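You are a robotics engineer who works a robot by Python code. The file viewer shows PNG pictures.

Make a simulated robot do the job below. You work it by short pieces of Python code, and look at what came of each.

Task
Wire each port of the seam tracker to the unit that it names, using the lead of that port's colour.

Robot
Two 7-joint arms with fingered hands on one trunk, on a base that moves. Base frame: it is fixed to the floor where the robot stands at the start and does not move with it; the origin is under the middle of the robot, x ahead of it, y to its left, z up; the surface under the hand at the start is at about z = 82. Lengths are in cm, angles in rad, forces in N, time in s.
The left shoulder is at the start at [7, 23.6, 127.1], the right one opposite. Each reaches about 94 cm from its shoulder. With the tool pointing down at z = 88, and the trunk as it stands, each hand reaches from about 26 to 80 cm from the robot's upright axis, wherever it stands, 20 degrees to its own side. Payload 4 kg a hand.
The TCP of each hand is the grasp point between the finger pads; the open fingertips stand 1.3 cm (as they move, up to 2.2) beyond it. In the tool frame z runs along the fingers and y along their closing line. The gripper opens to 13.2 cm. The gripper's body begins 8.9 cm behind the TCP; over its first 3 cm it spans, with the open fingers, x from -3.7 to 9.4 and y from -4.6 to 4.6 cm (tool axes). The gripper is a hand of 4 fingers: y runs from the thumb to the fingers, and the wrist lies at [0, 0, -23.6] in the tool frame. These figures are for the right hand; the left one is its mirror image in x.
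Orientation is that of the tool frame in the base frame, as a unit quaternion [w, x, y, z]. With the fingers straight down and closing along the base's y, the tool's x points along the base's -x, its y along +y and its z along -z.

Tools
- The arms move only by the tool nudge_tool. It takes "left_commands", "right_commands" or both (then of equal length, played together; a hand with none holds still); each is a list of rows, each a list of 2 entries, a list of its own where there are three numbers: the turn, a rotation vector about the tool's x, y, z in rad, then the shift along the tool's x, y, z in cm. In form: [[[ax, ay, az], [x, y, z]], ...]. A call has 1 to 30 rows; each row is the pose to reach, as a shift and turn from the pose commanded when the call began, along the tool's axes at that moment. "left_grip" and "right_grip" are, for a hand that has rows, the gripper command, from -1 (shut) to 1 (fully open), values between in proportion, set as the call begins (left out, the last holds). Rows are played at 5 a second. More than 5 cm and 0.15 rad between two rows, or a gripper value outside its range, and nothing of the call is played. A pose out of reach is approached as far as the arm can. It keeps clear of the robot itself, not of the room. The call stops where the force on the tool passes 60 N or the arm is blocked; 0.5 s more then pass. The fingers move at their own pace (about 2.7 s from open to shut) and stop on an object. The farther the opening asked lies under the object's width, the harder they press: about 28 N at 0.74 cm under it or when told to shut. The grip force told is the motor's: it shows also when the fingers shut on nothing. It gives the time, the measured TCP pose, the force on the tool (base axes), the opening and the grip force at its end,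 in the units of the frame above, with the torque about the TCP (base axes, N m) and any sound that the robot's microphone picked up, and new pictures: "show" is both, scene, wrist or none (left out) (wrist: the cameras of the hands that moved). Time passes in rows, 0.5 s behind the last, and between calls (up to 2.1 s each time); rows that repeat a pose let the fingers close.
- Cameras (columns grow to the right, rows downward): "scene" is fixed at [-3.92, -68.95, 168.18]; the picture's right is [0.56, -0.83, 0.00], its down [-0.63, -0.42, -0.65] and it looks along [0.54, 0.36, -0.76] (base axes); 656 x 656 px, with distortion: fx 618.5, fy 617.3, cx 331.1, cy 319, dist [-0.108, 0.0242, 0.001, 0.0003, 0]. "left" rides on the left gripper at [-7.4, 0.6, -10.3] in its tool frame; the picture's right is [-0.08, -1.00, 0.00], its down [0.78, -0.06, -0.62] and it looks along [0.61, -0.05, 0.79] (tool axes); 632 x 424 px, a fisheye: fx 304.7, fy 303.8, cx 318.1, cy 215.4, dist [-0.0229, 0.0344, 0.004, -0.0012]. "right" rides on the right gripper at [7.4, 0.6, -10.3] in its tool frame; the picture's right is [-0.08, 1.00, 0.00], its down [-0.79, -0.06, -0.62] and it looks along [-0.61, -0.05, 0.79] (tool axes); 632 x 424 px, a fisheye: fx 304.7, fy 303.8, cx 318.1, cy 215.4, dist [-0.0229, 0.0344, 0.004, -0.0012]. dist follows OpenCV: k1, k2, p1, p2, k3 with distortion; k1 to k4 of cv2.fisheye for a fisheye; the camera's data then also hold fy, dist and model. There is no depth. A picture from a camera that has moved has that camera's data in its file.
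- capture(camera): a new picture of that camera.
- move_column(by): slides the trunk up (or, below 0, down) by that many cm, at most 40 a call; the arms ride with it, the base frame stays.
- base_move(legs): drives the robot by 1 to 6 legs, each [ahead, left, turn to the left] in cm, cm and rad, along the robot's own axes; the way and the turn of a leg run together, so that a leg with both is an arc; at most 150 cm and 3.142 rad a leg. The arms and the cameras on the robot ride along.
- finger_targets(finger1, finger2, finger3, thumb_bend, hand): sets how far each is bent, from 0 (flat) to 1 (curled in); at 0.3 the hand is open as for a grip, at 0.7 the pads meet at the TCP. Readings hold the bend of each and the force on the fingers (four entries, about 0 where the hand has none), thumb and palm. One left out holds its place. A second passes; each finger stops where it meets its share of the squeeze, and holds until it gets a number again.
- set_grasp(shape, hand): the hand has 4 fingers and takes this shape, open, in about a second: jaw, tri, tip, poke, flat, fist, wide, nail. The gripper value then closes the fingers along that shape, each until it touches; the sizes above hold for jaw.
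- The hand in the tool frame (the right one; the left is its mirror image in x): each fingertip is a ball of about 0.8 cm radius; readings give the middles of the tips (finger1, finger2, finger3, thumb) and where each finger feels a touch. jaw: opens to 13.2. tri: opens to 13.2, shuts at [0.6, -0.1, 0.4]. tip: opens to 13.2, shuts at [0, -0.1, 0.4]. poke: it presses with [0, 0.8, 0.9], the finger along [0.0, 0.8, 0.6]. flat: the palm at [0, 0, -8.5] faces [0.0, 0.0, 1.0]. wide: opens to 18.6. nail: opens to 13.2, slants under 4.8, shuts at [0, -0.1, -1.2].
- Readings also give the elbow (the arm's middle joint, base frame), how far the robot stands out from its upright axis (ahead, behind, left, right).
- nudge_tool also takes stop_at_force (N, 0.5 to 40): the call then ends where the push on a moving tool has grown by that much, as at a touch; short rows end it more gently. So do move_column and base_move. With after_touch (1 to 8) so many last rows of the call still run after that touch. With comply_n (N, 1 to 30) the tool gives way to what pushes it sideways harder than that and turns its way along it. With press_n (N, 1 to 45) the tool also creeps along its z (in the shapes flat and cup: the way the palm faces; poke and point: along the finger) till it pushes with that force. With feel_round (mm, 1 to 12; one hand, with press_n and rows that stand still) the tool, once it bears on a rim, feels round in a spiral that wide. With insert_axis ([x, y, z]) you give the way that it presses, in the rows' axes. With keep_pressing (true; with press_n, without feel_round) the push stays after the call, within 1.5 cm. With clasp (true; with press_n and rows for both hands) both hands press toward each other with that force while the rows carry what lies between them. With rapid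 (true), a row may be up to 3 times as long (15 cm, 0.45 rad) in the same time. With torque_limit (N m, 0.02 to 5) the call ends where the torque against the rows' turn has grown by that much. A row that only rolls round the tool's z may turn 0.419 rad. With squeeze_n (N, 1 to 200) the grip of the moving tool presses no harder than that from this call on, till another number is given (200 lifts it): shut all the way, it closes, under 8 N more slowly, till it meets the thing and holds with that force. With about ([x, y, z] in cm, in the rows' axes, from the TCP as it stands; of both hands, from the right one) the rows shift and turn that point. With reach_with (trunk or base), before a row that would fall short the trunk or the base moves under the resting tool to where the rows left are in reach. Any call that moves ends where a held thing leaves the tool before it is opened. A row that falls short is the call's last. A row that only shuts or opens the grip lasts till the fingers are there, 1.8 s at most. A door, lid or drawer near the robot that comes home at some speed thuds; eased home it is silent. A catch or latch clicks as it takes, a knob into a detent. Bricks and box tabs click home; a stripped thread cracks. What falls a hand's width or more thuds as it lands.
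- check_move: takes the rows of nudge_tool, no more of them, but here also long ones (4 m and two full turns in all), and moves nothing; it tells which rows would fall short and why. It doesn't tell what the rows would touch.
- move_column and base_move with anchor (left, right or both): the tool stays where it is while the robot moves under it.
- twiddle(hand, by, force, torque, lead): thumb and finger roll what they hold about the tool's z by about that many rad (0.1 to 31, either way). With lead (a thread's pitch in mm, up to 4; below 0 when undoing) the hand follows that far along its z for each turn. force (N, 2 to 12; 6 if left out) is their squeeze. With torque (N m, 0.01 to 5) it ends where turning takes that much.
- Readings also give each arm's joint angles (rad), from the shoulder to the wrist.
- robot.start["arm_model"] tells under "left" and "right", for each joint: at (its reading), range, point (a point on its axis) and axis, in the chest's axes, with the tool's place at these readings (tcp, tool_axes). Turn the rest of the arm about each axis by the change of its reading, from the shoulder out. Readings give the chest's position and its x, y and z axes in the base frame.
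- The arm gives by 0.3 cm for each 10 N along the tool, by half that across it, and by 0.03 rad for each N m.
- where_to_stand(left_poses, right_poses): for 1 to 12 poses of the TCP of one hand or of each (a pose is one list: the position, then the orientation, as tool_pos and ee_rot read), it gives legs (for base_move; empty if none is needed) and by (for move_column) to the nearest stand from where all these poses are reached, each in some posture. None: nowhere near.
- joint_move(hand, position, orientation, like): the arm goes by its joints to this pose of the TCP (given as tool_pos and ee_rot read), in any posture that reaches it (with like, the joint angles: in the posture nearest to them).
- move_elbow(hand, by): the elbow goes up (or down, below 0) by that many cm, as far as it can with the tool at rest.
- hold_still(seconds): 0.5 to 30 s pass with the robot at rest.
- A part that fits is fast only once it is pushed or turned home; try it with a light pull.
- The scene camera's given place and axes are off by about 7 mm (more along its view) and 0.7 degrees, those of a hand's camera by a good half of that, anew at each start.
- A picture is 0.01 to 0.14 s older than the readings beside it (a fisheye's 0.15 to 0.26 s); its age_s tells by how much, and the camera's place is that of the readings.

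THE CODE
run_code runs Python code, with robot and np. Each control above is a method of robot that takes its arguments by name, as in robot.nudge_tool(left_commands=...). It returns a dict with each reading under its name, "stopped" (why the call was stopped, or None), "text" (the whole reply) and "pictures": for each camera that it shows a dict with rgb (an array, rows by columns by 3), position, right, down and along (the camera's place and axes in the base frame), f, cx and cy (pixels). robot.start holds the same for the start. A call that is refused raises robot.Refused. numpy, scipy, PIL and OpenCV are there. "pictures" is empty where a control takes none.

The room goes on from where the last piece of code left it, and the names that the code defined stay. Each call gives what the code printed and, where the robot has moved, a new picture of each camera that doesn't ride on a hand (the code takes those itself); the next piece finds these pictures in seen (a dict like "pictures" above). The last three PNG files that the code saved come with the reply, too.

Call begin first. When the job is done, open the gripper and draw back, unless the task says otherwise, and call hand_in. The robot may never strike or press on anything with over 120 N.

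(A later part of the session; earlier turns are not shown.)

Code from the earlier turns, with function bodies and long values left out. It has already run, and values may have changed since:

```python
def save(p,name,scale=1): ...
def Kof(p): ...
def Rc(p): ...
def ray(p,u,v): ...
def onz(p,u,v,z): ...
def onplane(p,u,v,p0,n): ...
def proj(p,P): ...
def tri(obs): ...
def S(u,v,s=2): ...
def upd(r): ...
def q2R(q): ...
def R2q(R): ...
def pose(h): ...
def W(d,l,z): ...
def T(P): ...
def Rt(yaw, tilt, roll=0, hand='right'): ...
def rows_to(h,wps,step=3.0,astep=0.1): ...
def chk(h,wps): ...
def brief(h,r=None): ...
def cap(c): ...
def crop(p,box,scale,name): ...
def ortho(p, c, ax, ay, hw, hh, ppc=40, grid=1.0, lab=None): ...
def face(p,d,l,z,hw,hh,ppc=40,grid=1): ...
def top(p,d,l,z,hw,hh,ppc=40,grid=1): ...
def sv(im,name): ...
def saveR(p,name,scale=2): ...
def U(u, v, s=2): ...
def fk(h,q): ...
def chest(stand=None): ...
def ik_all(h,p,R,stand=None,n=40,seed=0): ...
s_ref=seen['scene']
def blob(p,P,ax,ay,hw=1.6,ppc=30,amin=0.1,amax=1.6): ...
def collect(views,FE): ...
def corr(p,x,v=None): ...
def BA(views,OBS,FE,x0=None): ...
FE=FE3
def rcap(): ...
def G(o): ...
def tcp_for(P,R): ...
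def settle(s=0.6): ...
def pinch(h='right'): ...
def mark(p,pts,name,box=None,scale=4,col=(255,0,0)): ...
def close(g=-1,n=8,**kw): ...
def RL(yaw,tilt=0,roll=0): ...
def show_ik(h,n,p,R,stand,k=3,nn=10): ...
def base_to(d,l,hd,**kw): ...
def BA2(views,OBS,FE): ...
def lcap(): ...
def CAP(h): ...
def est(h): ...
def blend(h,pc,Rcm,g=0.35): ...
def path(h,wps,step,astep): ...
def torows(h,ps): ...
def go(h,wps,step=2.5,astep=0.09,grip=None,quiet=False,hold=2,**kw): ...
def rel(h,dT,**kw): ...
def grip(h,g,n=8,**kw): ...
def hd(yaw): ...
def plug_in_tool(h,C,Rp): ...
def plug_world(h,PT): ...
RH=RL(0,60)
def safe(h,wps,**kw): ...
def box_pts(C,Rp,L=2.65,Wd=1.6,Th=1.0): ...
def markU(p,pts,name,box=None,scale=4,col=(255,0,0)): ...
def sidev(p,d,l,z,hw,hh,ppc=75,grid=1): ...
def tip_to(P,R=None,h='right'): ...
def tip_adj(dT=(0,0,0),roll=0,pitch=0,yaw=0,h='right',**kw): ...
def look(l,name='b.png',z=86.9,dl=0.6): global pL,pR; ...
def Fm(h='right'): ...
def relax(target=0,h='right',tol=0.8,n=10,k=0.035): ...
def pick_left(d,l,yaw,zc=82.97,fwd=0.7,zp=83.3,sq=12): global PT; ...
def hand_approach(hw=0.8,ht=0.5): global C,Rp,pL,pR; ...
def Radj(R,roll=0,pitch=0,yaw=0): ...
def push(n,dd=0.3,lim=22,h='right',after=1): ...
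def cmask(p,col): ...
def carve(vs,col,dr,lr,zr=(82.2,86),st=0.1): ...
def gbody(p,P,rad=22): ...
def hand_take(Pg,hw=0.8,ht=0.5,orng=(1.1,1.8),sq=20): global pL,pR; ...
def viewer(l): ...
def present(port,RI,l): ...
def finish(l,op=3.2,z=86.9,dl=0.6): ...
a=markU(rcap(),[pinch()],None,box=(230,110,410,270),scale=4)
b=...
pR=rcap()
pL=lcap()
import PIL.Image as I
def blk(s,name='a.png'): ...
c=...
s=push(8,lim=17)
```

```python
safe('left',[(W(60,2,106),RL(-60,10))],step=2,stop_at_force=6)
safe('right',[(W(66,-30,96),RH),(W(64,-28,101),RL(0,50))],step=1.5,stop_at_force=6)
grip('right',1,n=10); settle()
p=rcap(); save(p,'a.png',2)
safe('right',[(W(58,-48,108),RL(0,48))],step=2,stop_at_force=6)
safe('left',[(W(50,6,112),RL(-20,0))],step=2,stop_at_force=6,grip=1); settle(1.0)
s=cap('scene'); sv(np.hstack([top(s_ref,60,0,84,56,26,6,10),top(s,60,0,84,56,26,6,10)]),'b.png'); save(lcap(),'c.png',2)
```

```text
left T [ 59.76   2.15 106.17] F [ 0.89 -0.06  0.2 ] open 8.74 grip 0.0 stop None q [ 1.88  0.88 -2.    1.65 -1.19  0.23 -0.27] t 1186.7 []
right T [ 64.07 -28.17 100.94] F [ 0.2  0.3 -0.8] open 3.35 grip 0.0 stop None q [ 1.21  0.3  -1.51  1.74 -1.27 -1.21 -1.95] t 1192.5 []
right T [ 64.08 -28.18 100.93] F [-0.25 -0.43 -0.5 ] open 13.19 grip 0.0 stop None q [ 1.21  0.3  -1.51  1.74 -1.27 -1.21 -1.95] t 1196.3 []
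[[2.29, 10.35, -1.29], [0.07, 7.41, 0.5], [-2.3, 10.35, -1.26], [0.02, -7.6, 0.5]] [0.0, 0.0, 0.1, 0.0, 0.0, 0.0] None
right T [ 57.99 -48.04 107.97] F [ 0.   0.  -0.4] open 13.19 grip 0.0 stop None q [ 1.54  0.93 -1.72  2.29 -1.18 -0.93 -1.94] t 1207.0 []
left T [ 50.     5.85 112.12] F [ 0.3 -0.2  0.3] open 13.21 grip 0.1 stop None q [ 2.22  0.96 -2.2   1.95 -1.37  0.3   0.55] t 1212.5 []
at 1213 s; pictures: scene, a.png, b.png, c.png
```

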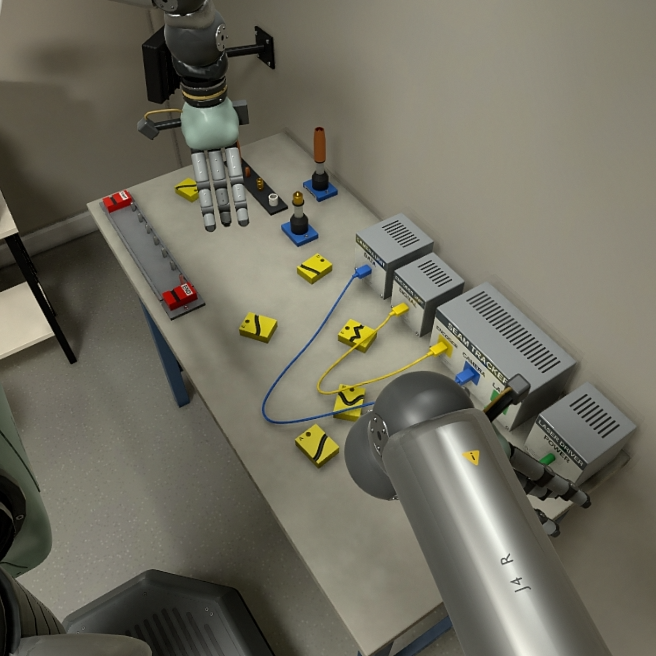

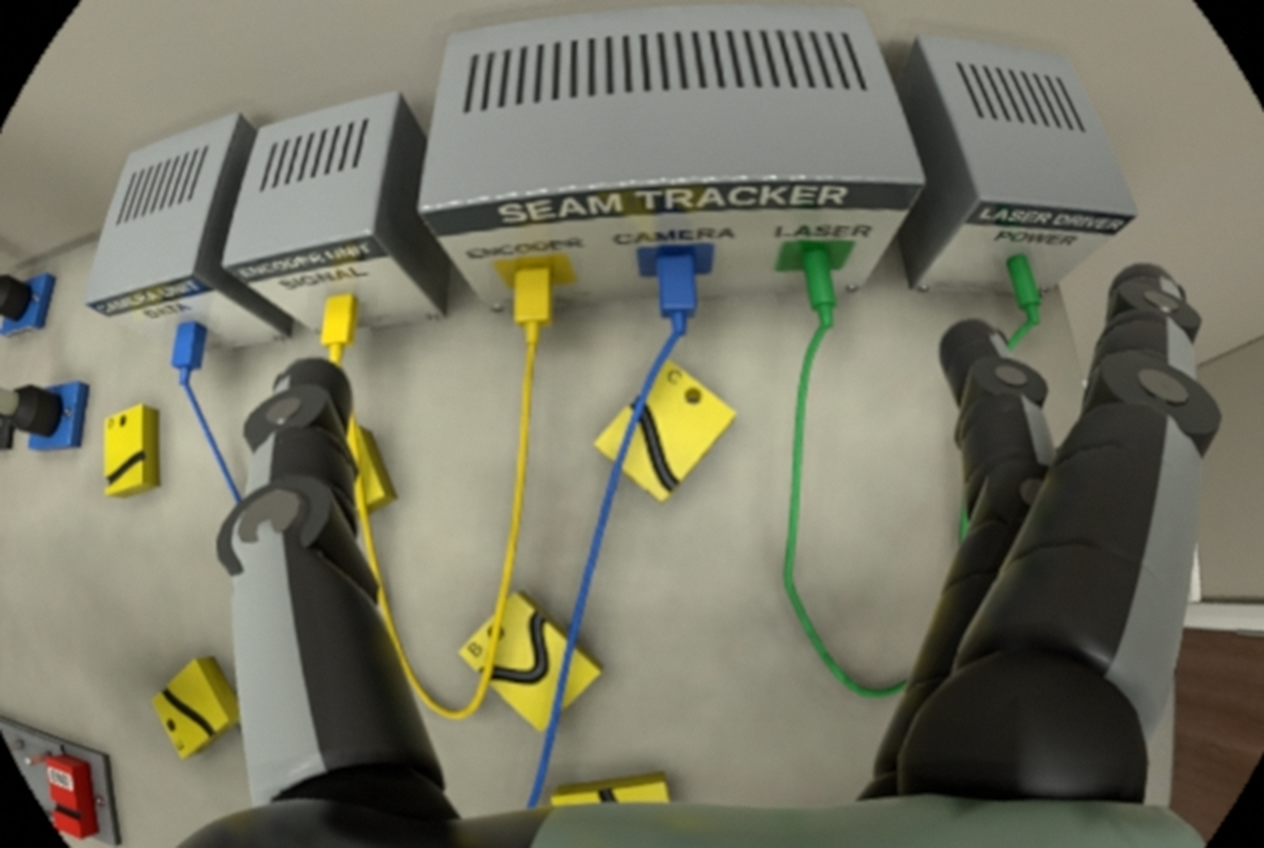

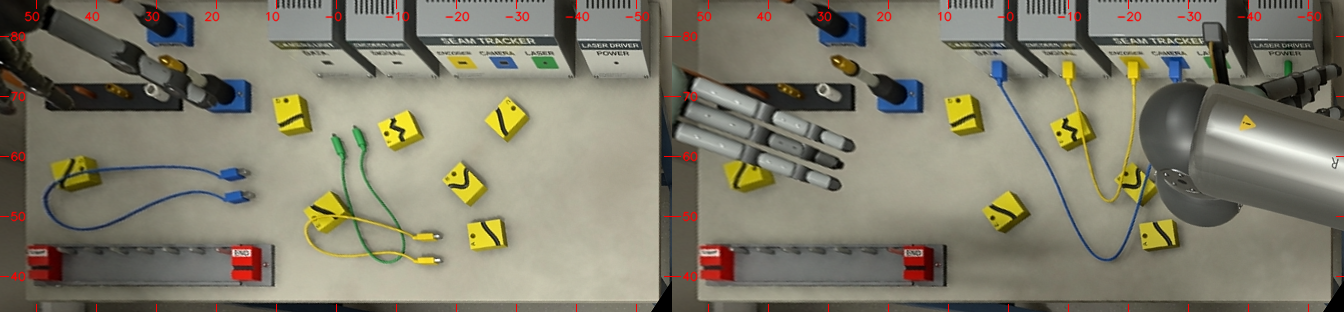

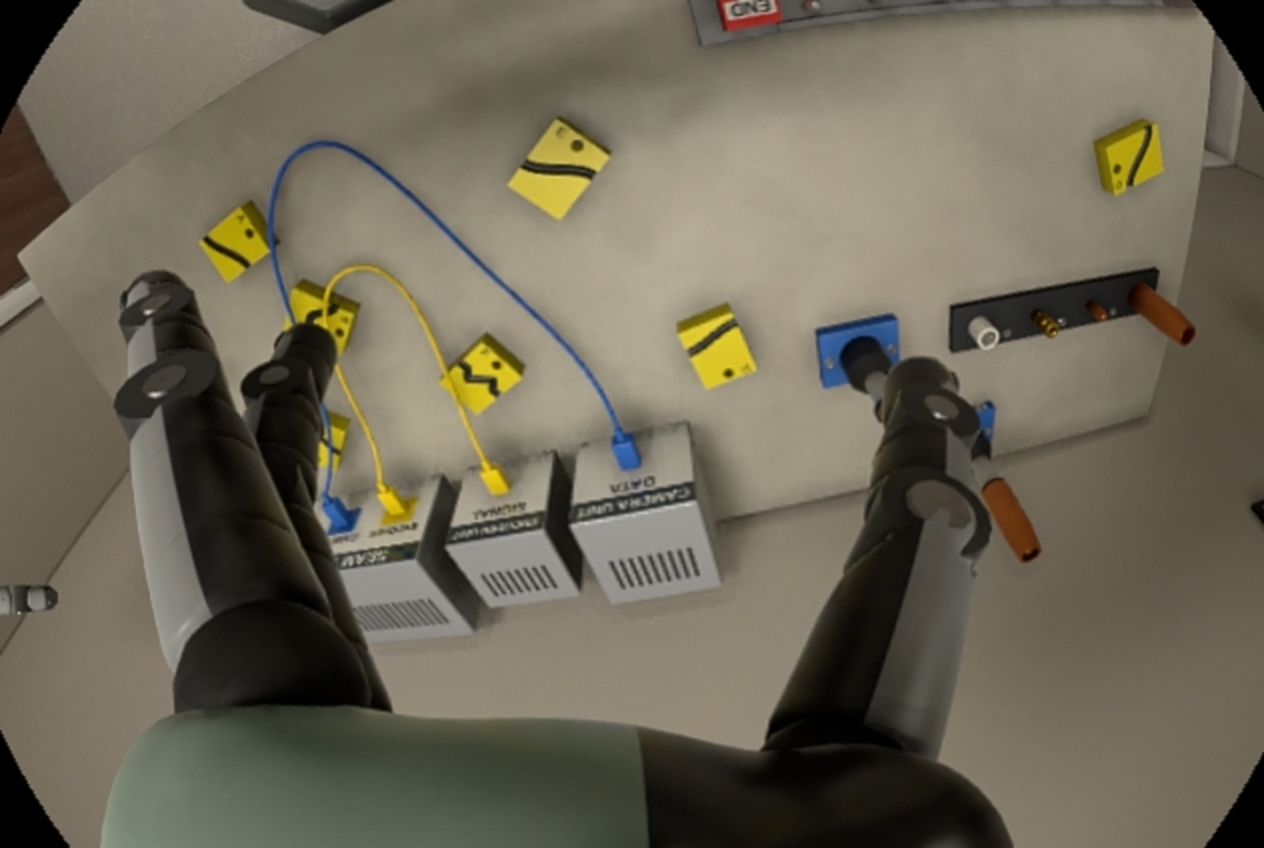

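```python
safe('left',[(W(42,14,118),RL(-20,0))],step=2,stop_at_force=6)
try: safe('right',[(W(50,-62,112),RL(0,40))],step=2,stop_at_force=6)
except RuntimeError: pass
settle(2.0)
s=cap('scene')
a=s_ref['rgb'][110:520,70:650]; b=s['rgb'][110:520,70:650]; c=robot.start['pictures']['scene']['rgb'][110:520,70:650]
I.fromarray(((a.astype(int)+b)//2).astype('uint8')).resize((1276,902),I.BICUBIC).save('a.png')
I.fromarray(((c.astype(int)+b)//2).astype('uint8')).resize((1276,902),I.BICUBIC).save('b.png')
```

```text
NOT MOVED: left hand would fall short: row 1 (row 1: joint 3, 5 at its end (1 is at the shoulder); short by 1.6 cm and 0.0 rad; another posture of the arm reaches the last pose; with reach_with the robot looks for a place from which the rows are in reach)
left fingertips at the last pose, as now bent (base frame): [[35.6, -9.4, 119.0], [39.1, -8.9, 117.4], [38.8, -12.6, 119.1], [49.3, 2.1, 117.6]]
Traceback (most recent call last):
  File "code132", line 1, in <module>
    safe('left',[(W(42,14,118),RL(-20,0))],step=2,stop_at_force=6)
    ~~~~^^^^^^^^^^^^^^^^^^^^^^^^^^^^^^^^^^^^^^^^^^^^^^^^^^^^^^^^^^
  File "code38", line 6, in safe
    print('NOT MOVED:',t); raise RuntimeError('reach')
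                           ^^^^^^^^^^^^^^^^^^^^^^^^^^^
RuntimeError: reach
at 1213 s; pictures: scene
```

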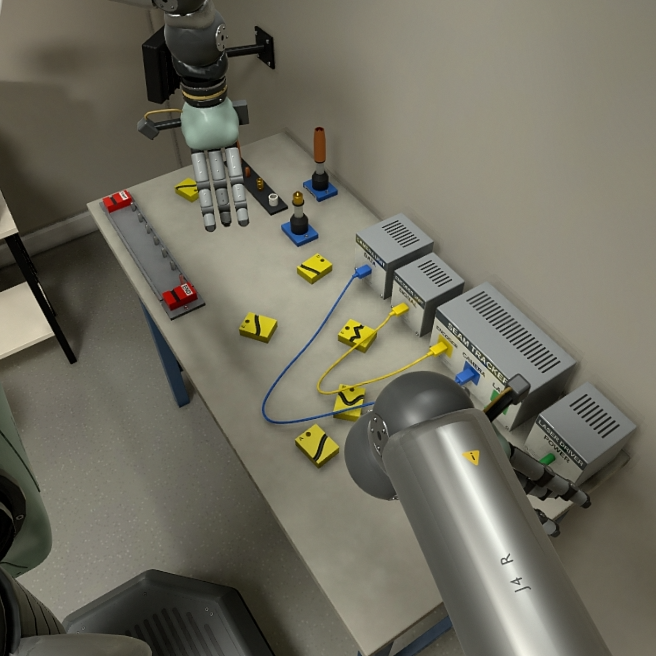

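```python
settle(2.0)
s=cap('scene')
a=s_ref['rgb'][110:520,70:650]; b=s['rgb'][110:520,70:650]; c=robot.start['pictures']['scene']['rgb'][110:520,70:650]
I.fromarray(((c.astype(int)+b)//2).astype('uint8')).resize((1276,902),I.BICUBIC).save('a.png')
sv(top(p,62,-27,84,14,13,36,2),'b.png'); print({k:T(FE[k]) for k in 'ABC'})
save(rcap(),'c.png',2)
```

```text
{'A': array([ 46.91, -22.98,  83.96]), 'B': array([ 57.4 , -19.8 ,  83.98]), 'C': array([ 68.51, -29.91,  83.99])}
at 1215 s; pictures: scene, a.png, b.png, c.png
```

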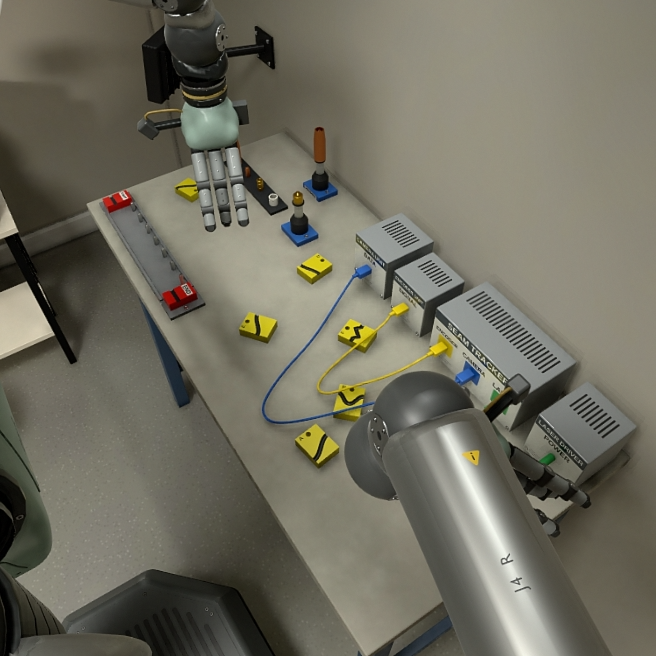

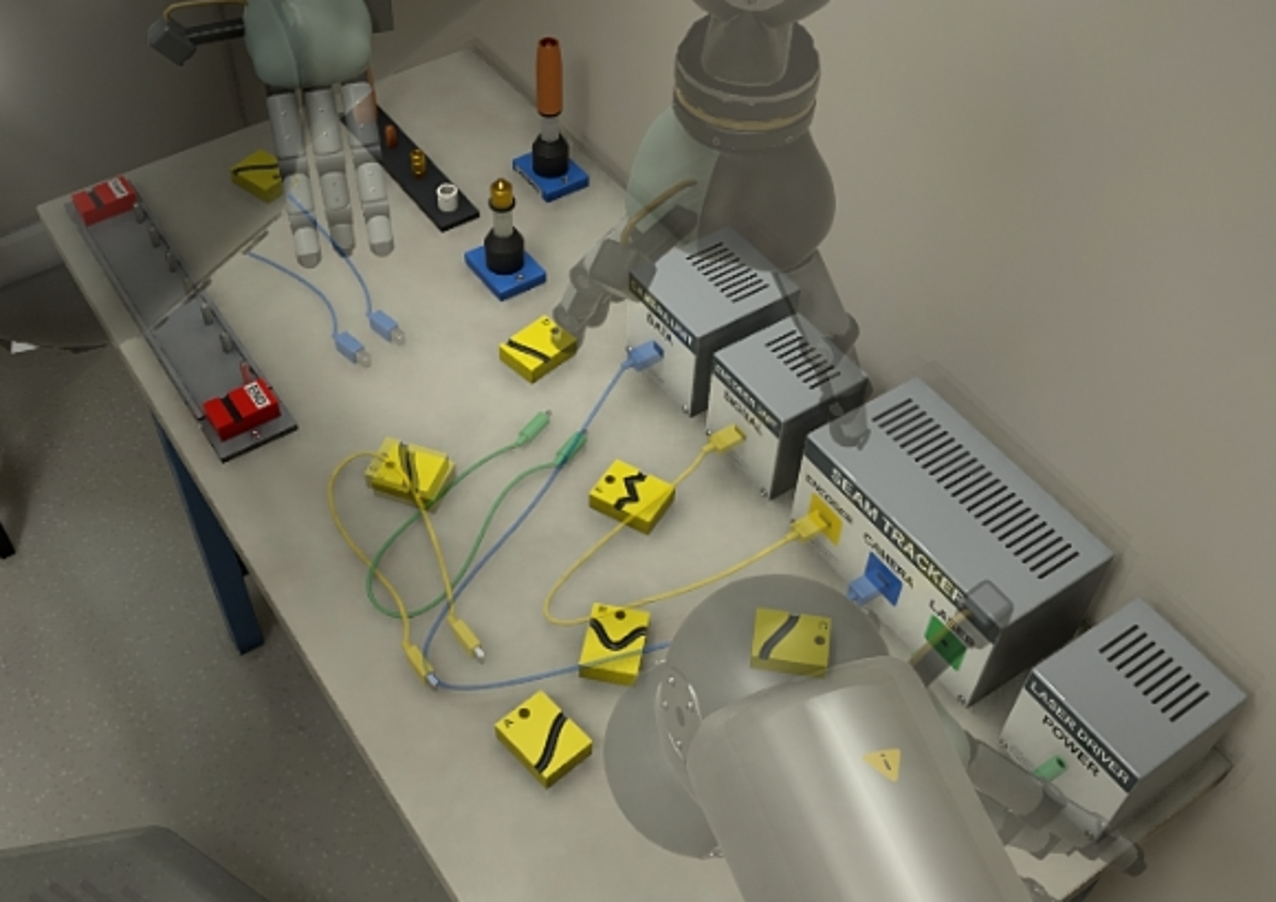

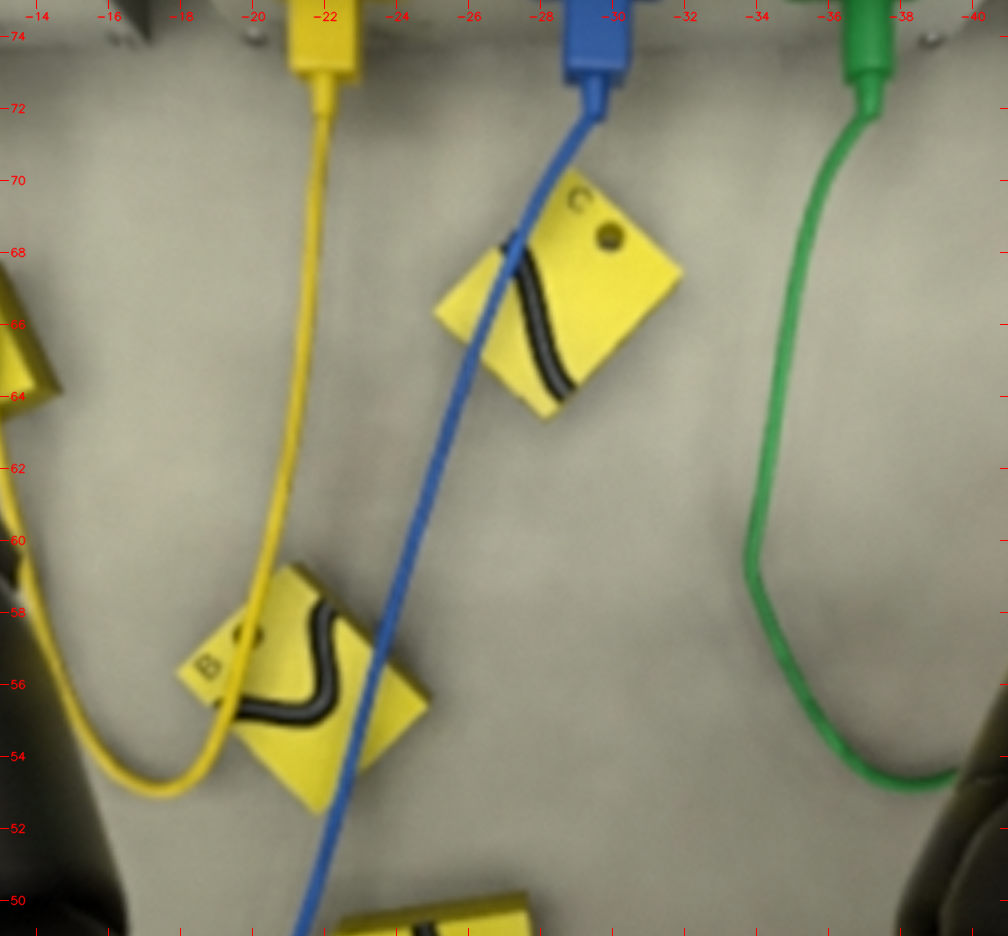

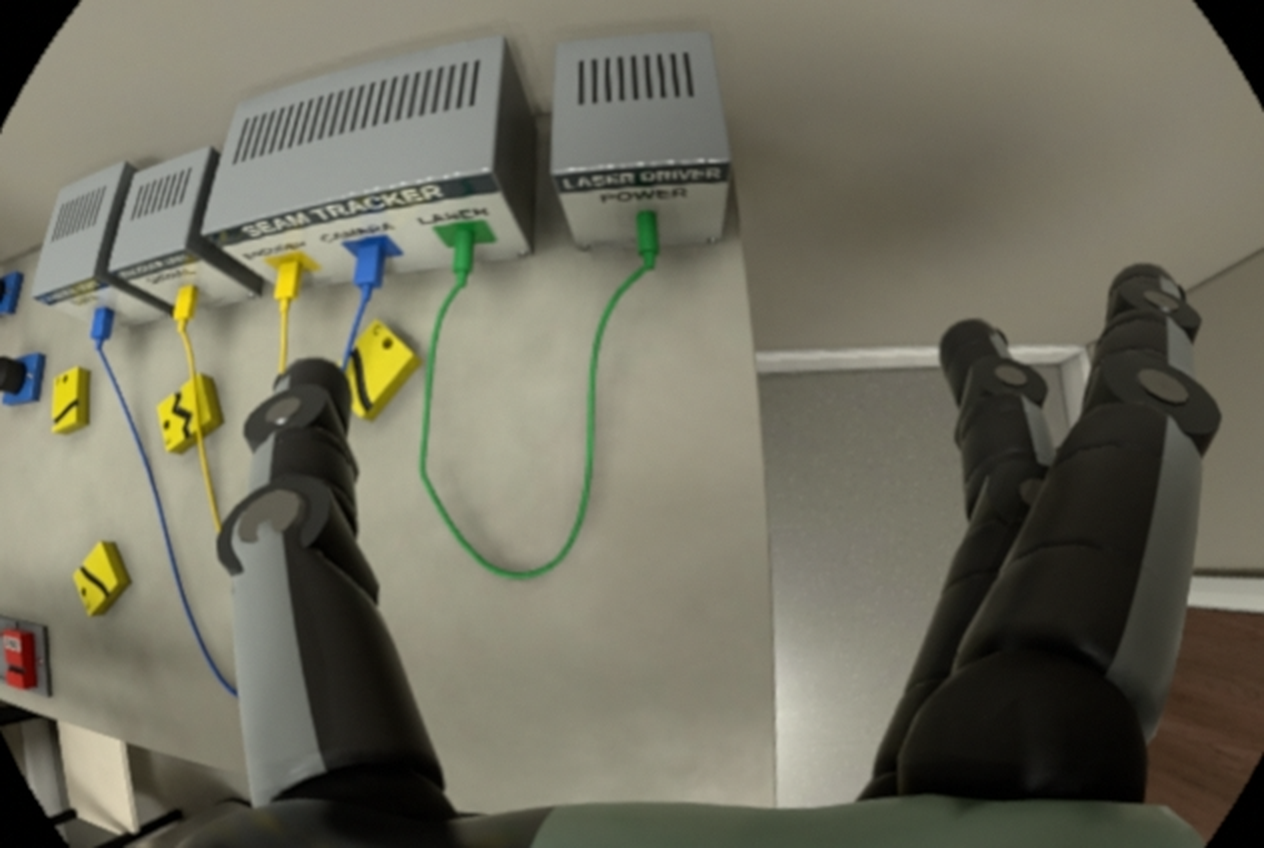

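Request:
hand_in()

```text
Handed in.
```

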